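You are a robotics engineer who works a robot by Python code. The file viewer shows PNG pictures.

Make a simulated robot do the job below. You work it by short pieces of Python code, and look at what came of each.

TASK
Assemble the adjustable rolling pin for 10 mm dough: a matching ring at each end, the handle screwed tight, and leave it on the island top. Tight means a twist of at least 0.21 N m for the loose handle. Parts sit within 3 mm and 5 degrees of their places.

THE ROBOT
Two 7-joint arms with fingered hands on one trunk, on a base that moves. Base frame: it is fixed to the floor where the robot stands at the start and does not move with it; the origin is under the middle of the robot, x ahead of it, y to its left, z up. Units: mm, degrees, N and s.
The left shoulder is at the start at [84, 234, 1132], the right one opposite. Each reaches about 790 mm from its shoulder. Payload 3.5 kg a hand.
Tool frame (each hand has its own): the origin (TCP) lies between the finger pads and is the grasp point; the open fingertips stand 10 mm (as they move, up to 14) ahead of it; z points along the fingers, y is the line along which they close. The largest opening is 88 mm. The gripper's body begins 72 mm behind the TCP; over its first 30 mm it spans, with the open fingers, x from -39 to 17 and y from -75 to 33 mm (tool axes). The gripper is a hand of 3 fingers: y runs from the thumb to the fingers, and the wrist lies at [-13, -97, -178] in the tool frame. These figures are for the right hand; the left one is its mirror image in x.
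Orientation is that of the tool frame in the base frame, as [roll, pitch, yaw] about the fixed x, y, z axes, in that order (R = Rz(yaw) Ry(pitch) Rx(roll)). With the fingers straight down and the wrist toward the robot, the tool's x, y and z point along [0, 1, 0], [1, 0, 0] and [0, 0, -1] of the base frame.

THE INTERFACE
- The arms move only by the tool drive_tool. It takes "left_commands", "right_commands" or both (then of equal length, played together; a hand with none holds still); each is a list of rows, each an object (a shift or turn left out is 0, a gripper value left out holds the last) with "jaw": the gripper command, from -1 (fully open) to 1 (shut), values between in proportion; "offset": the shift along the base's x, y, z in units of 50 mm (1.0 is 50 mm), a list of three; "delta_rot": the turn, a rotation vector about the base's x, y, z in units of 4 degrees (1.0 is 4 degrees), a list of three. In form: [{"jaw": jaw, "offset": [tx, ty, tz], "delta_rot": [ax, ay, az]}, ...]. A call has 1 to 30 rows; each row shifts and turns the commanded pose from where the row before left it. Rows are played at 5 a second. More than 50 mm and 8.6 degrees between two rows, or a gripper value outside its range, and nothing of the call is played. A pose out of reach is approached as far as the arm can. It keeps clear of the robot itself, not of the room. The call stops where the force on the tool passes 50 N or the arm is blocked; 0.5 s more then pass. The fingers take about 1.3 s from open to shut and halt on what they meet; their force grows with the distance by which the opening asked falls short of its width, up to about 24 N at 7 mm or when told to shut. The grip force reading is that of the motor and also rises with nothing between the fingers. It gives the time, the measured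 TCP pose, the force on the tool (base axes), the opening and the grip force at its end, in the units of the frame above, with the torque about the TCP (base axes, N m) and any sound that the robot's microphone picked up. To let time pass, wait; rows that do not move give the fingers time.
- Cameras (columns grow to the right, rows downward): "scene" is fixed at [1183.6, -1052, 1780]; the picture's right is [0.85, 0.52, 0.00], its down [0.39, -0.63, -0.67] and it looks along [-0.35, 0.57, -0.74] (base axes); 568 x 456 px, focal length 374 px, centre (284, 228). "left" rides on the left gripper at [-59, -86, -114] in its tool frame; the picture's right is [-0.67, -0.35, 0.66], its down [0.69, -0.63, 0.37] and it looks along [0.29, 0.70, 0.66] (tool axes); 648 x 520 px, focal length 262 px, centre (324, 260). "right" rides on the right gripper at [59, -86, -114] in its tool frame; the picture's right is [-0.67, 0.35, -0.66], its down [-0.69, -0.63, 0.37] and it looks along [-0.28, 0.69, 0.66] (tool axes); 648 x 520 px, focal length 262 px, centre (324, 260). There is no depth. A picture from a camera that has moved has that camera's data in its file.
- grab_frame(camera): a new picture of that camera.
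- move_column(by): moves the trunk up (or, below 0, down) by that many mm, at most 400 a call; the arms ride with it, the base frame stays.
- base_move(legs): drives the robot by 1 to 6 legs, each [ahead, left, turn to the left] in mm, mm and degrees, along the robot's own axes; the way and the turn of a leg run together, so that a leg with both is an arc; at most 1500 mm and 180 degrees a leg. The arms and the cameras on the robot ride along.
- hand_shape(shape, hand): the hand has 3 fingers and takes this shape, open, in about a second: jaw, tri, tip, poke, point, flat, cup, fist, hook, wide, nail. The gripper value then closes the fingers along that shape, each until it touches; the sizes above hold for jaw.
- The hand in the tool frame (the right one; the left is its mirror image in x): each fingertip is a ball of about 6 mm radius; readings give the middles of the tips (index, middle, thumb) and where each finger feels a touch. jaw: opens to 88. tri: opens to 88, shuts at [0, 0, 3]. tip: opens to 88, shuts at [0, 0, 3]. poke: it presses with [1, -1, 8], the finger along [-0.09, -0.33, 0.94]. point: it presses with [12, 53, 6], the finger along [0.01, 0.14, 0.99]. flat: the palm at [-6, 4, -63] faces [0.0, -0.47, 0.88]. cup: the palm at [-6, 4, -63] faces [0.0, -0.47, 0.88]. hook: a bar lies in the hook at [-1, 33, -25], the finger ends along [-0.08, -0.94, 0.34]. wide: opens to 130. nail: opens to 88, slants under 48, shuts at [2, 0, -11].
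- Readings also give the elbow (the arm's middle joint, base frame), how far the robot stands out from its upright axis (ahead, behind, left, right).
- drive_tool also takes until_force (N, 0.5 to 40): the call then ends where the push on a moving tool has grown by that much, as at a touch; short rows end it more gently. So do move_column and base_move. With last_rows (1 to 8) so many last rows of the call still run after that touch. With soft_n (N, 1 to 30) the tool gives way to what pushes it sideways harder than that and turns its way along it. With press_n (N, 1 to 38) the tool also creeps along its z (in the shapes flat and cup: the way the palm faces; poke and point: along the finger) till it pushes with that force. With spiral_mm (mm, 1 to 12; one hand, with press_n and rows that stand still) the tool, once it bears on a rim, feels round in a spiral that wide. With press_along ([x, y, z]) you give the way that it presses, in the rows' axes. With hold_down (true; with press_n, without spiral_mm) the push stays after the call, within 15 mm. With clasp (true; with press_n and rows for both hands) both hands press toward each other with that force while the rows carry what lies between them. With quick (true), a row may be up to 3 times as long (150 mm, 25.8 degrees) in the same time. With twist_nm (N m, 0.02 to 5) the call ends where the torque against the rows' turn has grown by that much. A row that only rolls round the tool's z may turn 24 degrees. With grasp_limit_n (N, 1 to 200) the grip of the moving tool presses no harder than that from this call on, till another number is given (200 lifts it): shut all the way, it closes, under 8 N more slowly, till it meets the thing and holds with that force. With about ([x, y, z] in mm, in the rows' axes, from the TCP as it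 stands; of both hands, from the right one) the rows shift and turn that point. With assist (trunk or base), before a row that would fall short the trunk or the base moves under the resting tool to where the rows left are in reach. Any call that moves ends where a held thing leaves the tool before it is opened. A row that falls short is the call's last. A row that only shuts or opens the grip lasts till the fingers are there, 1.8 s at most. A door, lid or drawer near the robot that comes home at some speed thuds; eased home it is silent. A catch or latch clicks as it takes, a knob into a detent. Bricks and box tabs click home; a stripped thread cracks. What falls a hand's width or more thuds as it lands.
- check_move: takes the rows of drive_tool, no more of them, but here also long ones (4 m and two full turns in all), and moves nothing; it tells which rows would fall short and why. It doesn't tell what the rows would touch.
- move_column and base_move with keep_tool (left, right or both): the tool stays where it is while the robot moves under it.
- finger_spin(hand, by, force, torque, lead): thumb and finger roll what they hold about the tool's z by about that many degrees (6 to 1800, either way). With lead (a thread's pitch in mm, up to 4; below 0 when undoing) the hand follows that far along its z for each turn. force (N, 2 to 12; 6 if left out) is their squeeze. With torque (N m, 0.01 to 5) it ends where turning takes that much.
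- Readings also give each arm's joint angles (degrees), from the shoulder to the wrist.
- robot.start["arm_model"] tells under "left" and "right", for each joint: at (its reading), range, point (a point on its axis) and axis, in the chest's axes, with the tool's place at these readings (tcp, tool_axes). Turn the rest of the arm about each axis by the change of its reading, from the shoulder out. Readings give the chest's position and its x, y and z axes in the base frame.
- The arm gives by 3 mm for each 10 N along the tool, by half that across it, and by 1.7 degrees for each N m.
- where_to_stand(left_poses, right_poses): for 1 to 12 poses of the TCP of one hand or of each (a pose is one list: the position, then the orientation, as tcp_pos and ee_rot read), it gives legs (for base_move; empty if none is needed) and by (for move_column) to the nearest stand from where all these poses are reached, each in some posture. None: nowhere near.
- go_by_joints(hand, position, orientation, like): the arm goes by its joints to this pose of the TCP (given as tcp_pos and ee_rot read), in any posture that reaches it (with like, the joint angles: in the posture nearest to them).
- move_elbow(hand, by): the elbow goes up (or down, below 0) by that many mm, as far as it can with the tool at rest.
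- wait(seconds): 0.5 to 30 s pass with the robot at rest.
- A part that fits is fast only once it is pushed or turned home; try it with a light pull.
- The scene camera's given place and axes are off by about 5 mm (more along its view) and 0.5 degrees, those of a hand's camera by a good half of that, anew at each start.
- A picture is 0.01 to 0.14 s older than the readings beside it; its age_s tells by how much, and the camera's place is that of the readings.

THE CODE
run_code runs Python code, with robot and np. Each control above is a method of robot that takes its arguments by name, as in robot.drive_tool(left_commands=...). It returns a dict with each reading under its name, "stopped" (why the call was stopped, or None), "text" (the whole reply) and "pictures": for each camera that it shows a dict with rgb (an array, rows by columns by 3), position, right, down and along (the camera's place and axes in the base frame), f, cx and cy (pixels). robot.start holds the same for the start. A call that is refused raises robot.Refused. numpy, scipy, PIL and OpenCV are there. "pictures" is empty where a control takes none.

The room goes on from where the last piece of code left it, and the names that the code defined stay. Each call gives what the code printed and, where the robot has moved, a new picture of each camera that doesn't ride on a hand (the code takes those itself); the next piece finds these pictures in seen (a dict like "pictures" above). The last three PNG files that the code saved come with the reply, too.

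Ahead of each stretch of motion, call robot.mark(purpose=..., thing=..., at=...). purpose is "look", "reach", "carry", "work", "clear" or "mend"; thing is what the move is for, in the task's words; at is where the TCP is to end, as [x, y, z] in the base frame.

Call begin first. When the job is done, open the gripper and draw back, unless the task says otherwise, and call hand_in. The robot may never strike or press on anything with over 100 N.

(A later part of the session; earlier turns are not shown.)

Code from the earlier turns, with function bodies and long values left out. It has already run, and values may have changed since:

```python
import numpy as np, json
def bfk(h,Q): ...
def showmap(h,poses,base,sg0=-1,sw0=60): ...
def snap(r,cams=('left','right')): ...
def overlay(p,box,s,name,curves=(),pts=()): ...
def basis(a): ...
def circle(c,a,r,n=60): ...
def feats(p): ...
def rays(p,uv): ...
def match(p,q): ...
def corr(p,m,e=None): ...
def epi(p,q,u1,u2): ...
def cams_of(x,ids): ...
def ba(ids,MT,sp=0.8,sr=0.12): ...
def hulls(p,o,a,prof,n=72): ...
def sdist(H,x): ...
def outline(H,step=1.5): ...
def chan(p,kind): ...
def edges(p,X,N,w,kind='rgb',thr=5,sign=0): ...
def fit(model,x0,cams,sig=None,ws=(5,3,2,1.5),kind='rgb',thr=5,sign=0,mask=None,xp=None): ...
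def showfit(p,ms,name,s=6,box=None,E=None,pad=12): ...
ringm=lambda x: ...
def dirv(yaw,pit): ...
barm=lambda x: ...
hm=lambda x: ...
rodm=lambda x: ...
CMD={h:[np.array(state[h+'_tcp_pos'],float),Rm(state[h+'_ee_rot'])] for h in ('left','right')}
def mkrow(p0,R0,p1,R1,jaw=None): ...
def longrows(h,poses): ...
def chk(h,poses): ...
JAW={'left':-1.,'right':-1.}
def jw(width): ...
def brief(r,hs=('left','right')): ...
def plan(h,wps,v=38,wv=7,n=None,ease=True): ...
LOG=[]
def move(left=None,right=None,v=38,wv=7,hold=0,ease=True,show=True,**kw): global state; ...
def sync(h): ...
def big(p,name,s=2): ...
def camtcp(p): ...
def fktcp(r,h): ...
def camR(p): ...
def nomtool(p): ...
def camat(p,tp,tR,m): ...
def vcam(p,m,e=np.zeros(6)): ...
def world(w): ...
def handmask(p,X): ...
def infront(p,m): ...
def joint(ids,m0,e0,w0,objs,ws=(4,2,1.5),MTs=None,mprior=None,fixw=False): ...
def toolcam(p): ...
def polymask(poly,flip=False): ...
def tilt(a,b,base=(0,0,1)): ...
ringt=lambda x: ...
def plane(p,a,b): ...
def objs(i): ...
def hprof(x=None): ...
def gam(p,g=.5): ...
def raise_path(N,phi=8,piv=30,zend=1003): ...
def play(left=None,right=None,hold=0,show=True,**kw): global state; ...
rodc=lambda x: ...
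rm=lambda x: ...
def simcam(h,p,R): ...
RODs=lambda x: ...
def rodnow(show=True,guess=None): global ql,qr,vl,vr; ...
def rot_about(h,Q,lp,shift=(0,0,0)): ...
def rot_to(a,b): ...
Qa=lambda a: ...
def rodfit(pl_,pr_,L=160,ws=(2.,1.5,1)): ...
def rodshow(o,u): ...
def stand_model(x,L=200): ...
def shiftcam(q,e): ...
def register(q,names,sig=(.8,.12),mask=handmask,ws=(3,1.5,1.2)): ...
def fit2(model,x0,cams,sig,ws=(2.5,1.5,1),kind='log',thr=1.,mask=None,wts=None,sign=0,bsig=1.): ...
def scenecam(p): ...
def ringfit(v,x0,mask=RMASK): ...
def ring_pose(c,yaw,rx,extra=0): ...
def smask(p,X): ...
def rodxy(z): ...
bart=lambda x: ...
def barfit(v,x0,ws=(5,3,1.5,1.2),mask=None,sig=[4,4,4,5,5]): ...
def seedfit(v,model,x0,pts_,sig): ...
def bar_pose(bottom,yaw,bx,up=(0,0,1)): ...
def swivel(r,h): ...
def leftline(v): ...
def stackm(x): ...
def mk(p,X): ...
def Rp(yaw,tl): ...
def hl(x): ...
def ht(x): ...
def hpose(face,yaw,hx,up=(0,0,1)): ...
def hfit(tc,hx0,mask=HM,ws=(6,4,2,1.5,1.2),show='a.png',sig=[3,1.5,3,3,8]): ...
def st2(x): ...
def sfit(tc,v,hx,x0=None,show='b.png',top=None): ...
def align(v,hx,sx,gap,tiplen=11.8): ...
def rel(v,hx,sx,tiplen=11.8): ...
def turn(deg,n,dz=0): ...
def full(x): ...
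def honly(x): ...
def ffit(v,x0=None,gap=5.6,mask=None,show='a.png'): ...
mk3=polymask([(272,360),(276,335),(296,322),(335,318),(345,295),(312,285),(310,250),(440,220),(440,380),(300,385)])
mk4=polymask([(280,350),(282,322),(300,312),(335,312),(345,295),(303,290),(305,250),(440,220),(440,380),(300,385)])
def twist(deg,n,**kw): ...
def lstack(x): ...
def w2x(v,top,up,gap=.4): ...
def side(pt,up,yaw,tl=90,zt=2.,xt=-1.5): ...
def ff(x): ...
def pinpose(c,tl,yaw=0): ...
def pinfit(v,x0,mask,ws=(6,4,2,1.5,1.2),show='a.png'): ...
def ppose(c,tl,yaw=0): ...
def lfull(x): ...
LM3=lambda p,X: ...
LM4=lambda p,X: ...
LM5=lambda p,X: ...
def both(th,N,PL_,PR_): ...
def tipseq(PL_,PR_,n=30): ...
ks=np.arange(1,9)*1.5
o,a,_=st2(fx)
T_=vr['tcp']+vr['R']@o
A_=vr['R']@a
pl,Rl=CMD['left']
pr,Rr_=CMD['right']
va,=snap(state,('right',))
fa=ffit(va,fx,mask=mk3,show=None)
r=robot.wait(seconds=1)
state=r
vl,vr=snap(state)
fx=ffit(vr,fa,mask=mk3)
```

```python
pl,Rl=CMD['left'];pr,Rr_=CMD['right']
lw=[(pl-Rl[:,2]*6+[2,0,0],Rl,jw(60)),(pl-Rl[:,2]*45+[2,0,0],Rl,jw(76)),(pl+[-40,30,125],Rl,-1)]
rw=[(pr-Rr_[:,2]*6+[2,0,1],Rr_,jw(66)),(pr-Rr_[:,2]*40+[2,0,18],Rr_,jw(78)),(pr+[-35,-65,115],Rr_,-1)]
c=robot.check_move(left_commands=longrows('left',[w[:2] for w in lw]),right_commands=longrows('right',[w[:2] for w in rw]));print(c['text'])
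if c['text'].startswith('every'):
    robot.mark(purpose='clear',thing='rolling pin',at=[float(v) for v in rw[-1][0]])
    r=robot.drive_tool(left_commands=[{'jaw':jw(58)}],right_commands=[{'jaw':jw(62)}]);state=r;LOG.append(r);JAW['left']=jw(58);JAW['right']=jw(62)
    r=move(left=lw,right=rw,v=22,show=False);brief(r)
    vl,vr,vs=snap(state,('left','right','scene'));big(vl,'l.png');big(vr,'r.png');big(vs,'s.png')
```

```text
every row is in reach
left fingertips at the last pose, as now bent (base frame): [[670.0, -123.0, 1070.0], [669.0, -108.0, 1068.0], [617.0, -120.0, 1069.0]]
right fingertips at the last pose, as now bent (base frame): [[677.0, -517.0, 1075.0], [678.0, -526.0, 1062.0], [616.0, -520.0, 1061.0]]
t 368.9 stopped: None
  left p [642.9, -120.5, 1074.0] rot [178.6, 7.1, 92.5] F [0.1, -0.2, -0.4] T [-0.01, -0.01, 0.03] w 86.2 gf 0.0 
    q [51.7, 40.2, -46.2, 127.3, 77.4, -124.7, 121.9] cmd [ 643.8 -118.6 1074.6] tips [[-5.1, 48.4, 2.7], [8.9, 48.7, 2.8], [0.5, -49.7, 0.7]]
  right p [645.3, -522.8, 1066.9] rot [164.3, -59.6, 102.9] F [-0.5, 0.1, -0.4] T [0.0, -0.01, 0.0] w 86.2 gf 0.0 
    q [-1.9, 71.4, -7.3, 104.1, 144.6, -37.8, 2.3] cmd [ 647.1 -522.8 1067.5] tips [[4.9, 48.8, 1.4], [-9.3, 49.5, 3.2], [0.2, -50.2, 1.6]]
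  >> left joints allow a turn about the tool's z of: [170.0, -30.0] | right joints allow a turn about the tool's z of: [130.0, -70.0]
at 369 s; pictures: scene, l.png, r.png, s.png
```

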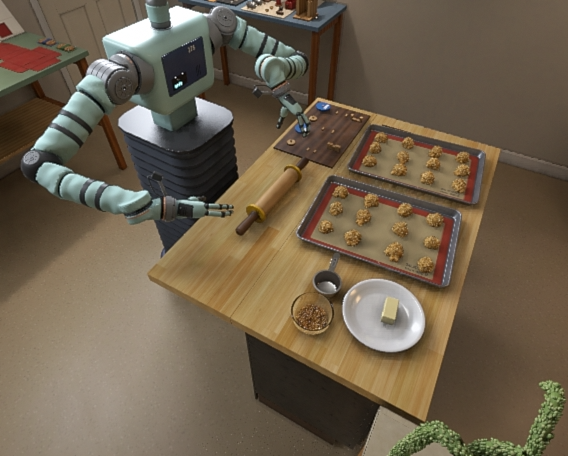

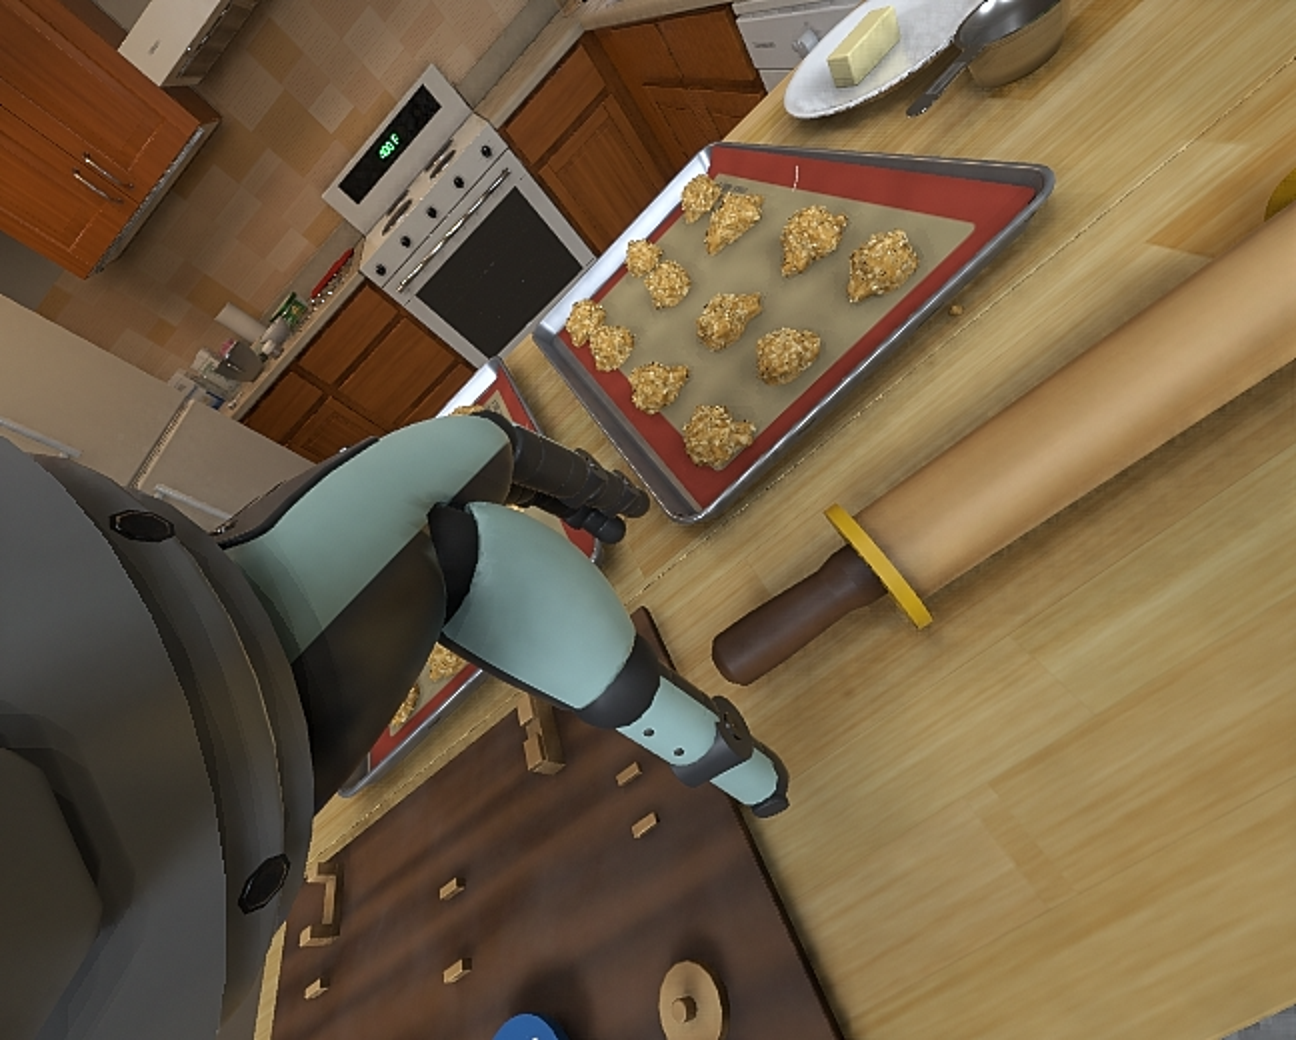

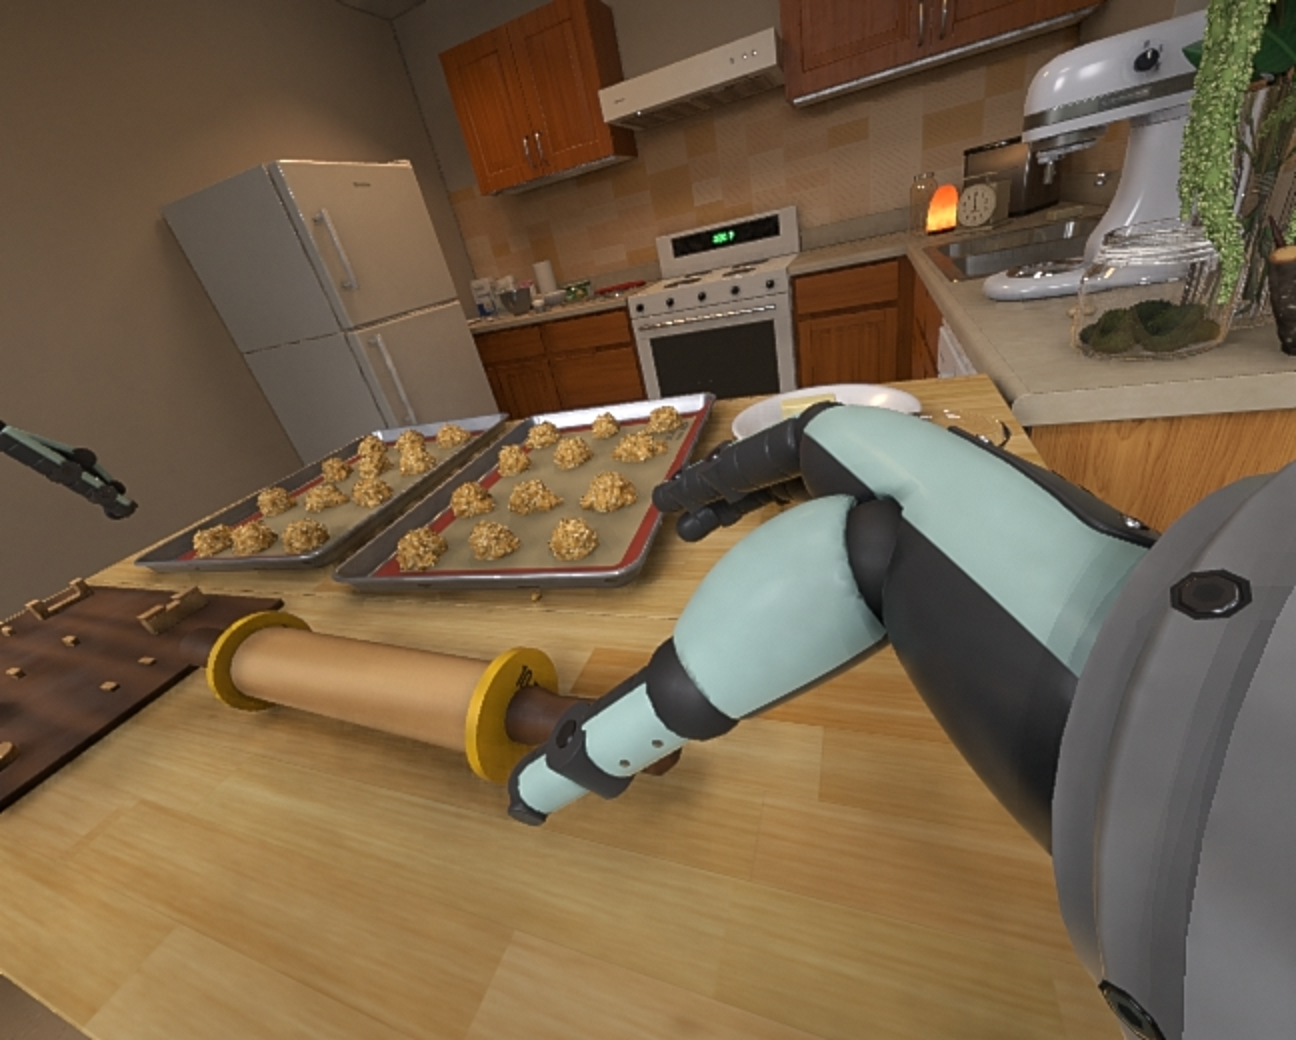

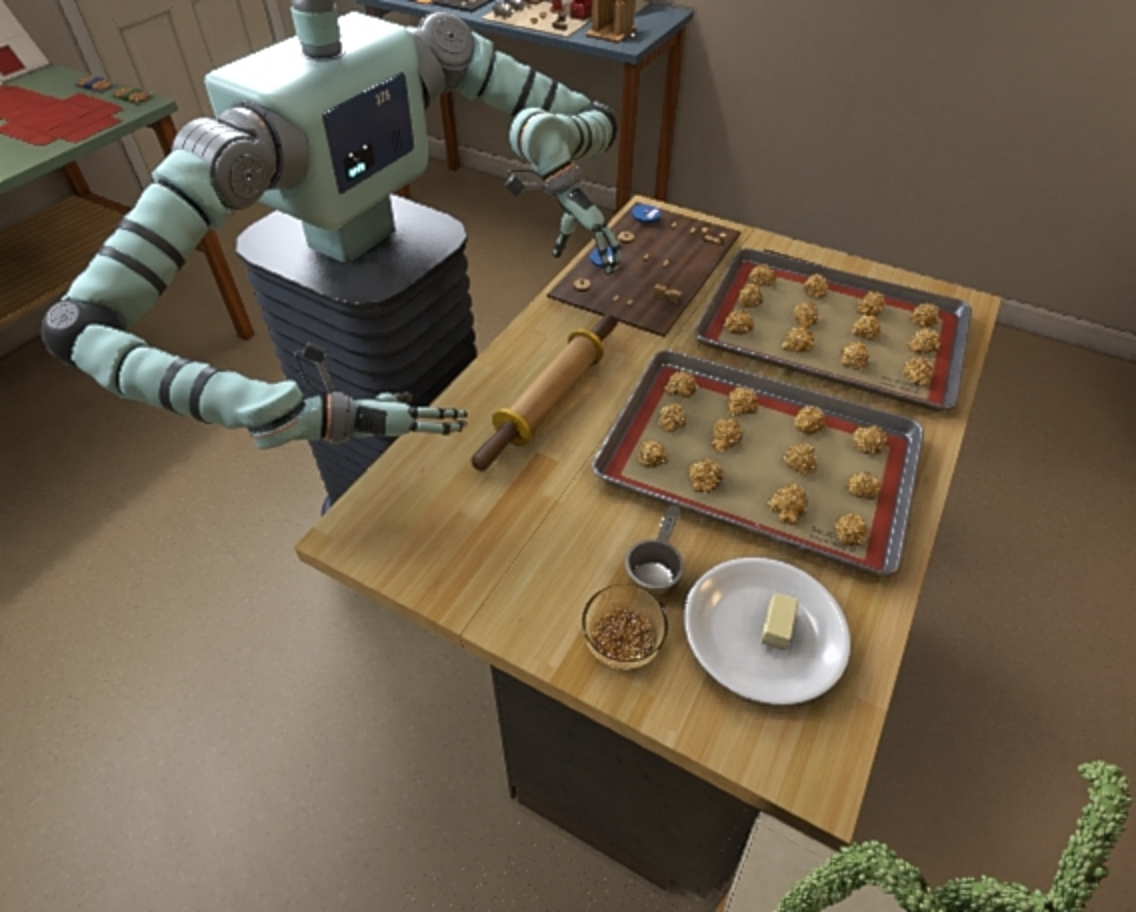

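```python
from PIL import Image
import numpy as np
def _g(c):
    r = robot.grab_frame(camera=c)
    return r["pictures"][c]["rgb"]
a = {c:_g(c) for c in ("scene","left","right")}
w = robot.wait(seconds=2)
print(w["text"])
b = {c:_g(c) for c in ("scene","left","right")}
for c in a:
    d = np.abs(a[c].astype(int)-b[c].astype(int)).max(axis=2)
    print(c, "pixels changed >40:", int((d>40).sum()))
Image.fromarray(b["scene"].astype(np.uint8)).resize((1136,912),Image.LANCZOS).save("fin_scene.png")
Image.fromarray(b["left"].astype(np.uint8)).resize((972,780),Image.LANCZOS).save("fin_left.png")
Image.fromarray(b["right"].astype(np.uint8)).resize((972,780),Image.LANCZOS).save("fin_right.png")
```

```text
t: 370.9
left_tcp_pos: [642.8, -120.5, 1074.1]
left_ee_rot: [178.7, 7.1, 92.5]
left_wrist_force: [-0.1, -0.5, -0.8]
left_mean force: [-0.05, 0.03, -0.08]
left_wrist_torque: [0.0, 0.0, 0.04]
left_gripper_width: 86.2
left_gripper_force: 0.0
left_shape: jaw
left_fingertips: [[-5.1, 48.4, 2.7], [8.9, 48.7, 2.8], [0.5, -49.7, 0.7]]
left_joint angles: [51.8, 40.2, -46.2, 127.3, 77.5, -124.7, 121.9]
left_elbow: [487.5, 174.9, 1144.9]
right_tcp_pos: [644.9, -521.7, 1066.6]
right_ee_rot: [164.3, -59.6, 102.9]
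right_wrist_force: [-0.5, -0.8, 0.0]
right_mean force: [0.07, -0.25, 0.04]
right_wrist_torque: [0.0, -0.03, 0.01]
right_gripper_width: 86.2
right_gripper_force: 0.0
right_shape: jaw
right_fingertips: [[4.9, 48.8, 1.4], [-9.3, 49.5, 3.2], [0.2, -50.2, 1.6]]
right_joint angles: [-1.8, 71.4, -7.4, 104.2, 144.5, -37.7, 2.4]
right_elbow: [253.1, -729.9, 1172.1]
trunk travel left (down, up): [-347.0, 107.0]
robot x, y, heading: [214.0, -201.3, -0.1]
stands out: [492.0, 258.0, 449.0, 594.0]
chest position: [198.3, -203.0, 1271.0]
chest axes: [[0.9994, -0.0029, -0.0341], [0.0029, 1.0, 0.0011], [0.0341, -0.0012, 0.9994]]
scene pixels changed >40: 52
left pixels changed >40: 2495
right pixels changed >40: 1422
at 371 s; pictures: scene, fin_scene.png, fin_left.png, fin_right.png
```

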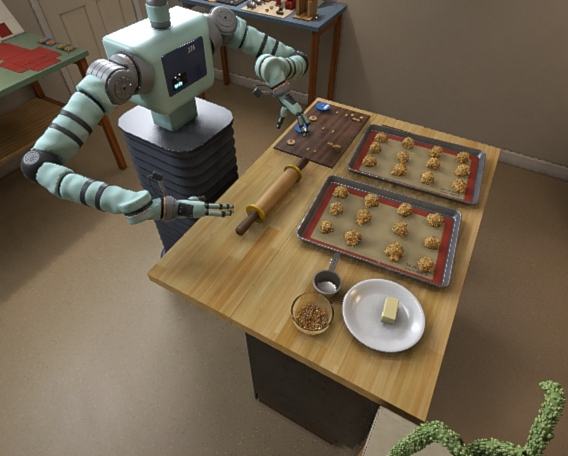

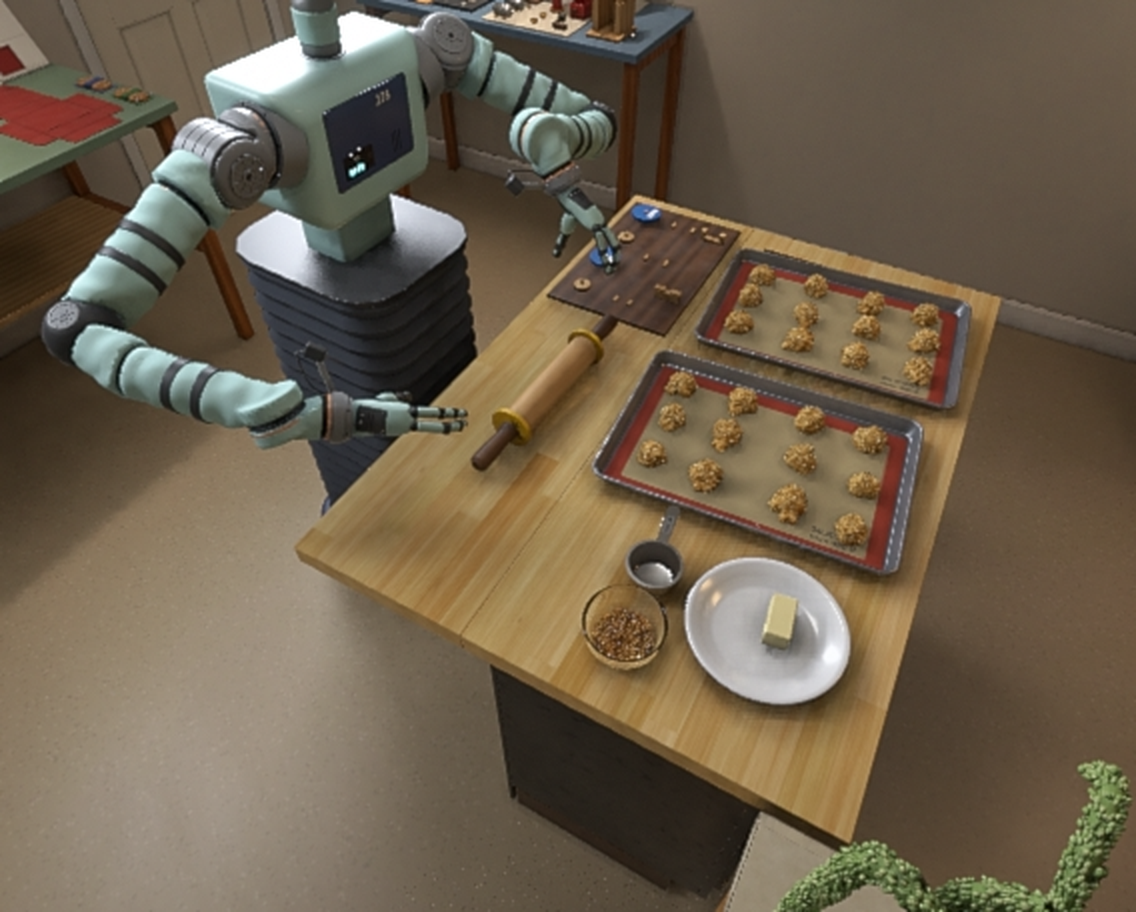

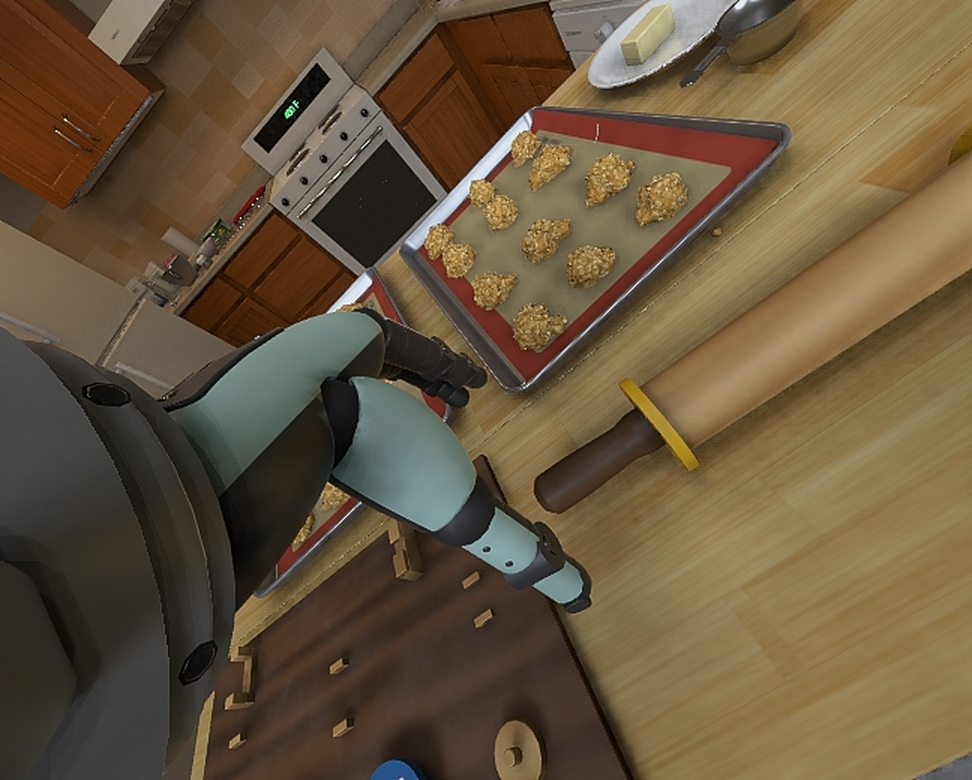

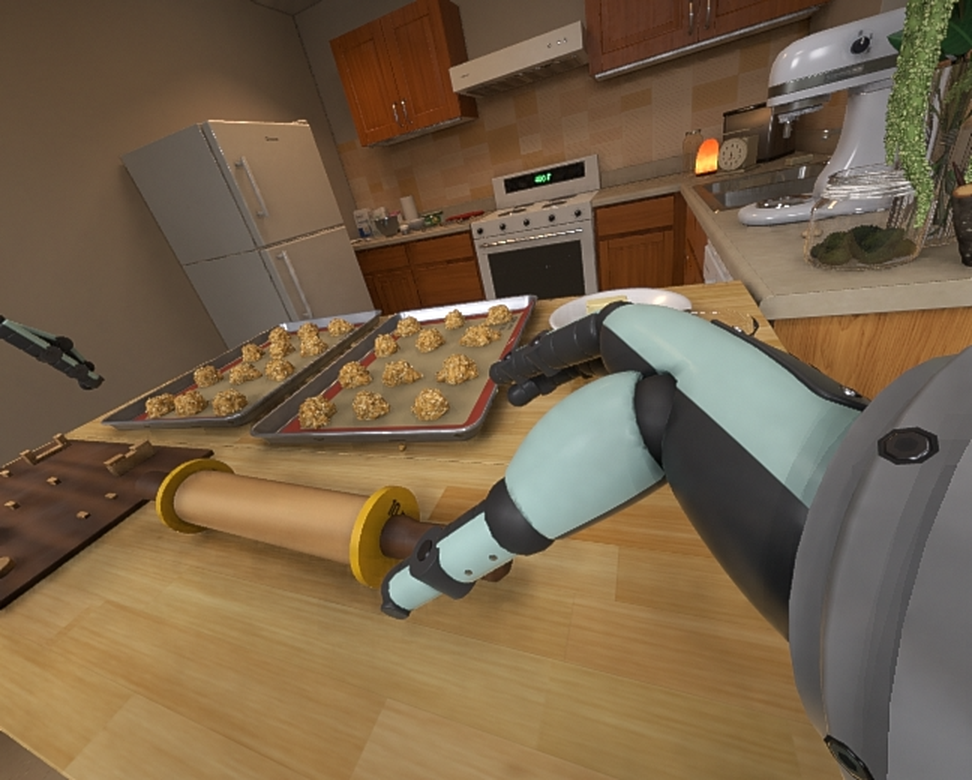

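```python
import cv2
def shift(A,B,box):
    x0,y0,x1,y1 = box
    ga = cv2.cvtColor(A.astype(np.uint8),cv2.COLOR_RGB2GRAY)[y0:y1,x0:x1].astype(np.float32)
    gb = cv2.cvtColor(B.astype(np.uint8),cv2.COLOR_RGB2GRAY)[y0:y1,x0:x1].astype(np.float32)
    win = cv2.createHanningWindow((x1-x0,y1-y0),cv2.CV_32F)
    s,resp = cv2.phaseCorrelate(ga,gb,win)
    return np.round(s,2), round(resp,2)
print("left ring", shift(a["left"],b["left"],(400,240,480,325)))
print("left tray", shift(a["left"],b["left"],(300,80,470,220)))
print("right near ring", shift(a["right"],b["right"],(220,315,290,385)))
print("right far ring", shift(a["right"],b["right"],(95,300,165,365)))
print("right tray", shift(a["right"],b["right"],(180,200,320,295)))
print("scene pin", shift(a["scene"],b["scene"],(230,155,315,240)))
```

```text
left ring (array([-0.13, -0.44]), 1.01)
left tray (array([-0.02, -0.21]), 0.9)
right near ring (array([0.7, 0.2]), 0.94)
right far ring (array([0.59, 0.16]), 0.97)
right tray (array([0.21, 0.33]), 0.92)
scene pin (array([ 0.  , -0.01]), 0.98)
at 371 s; pictures: none, as the robot has not moved
```

Request:
hand_in()

```text
Handed in.
```

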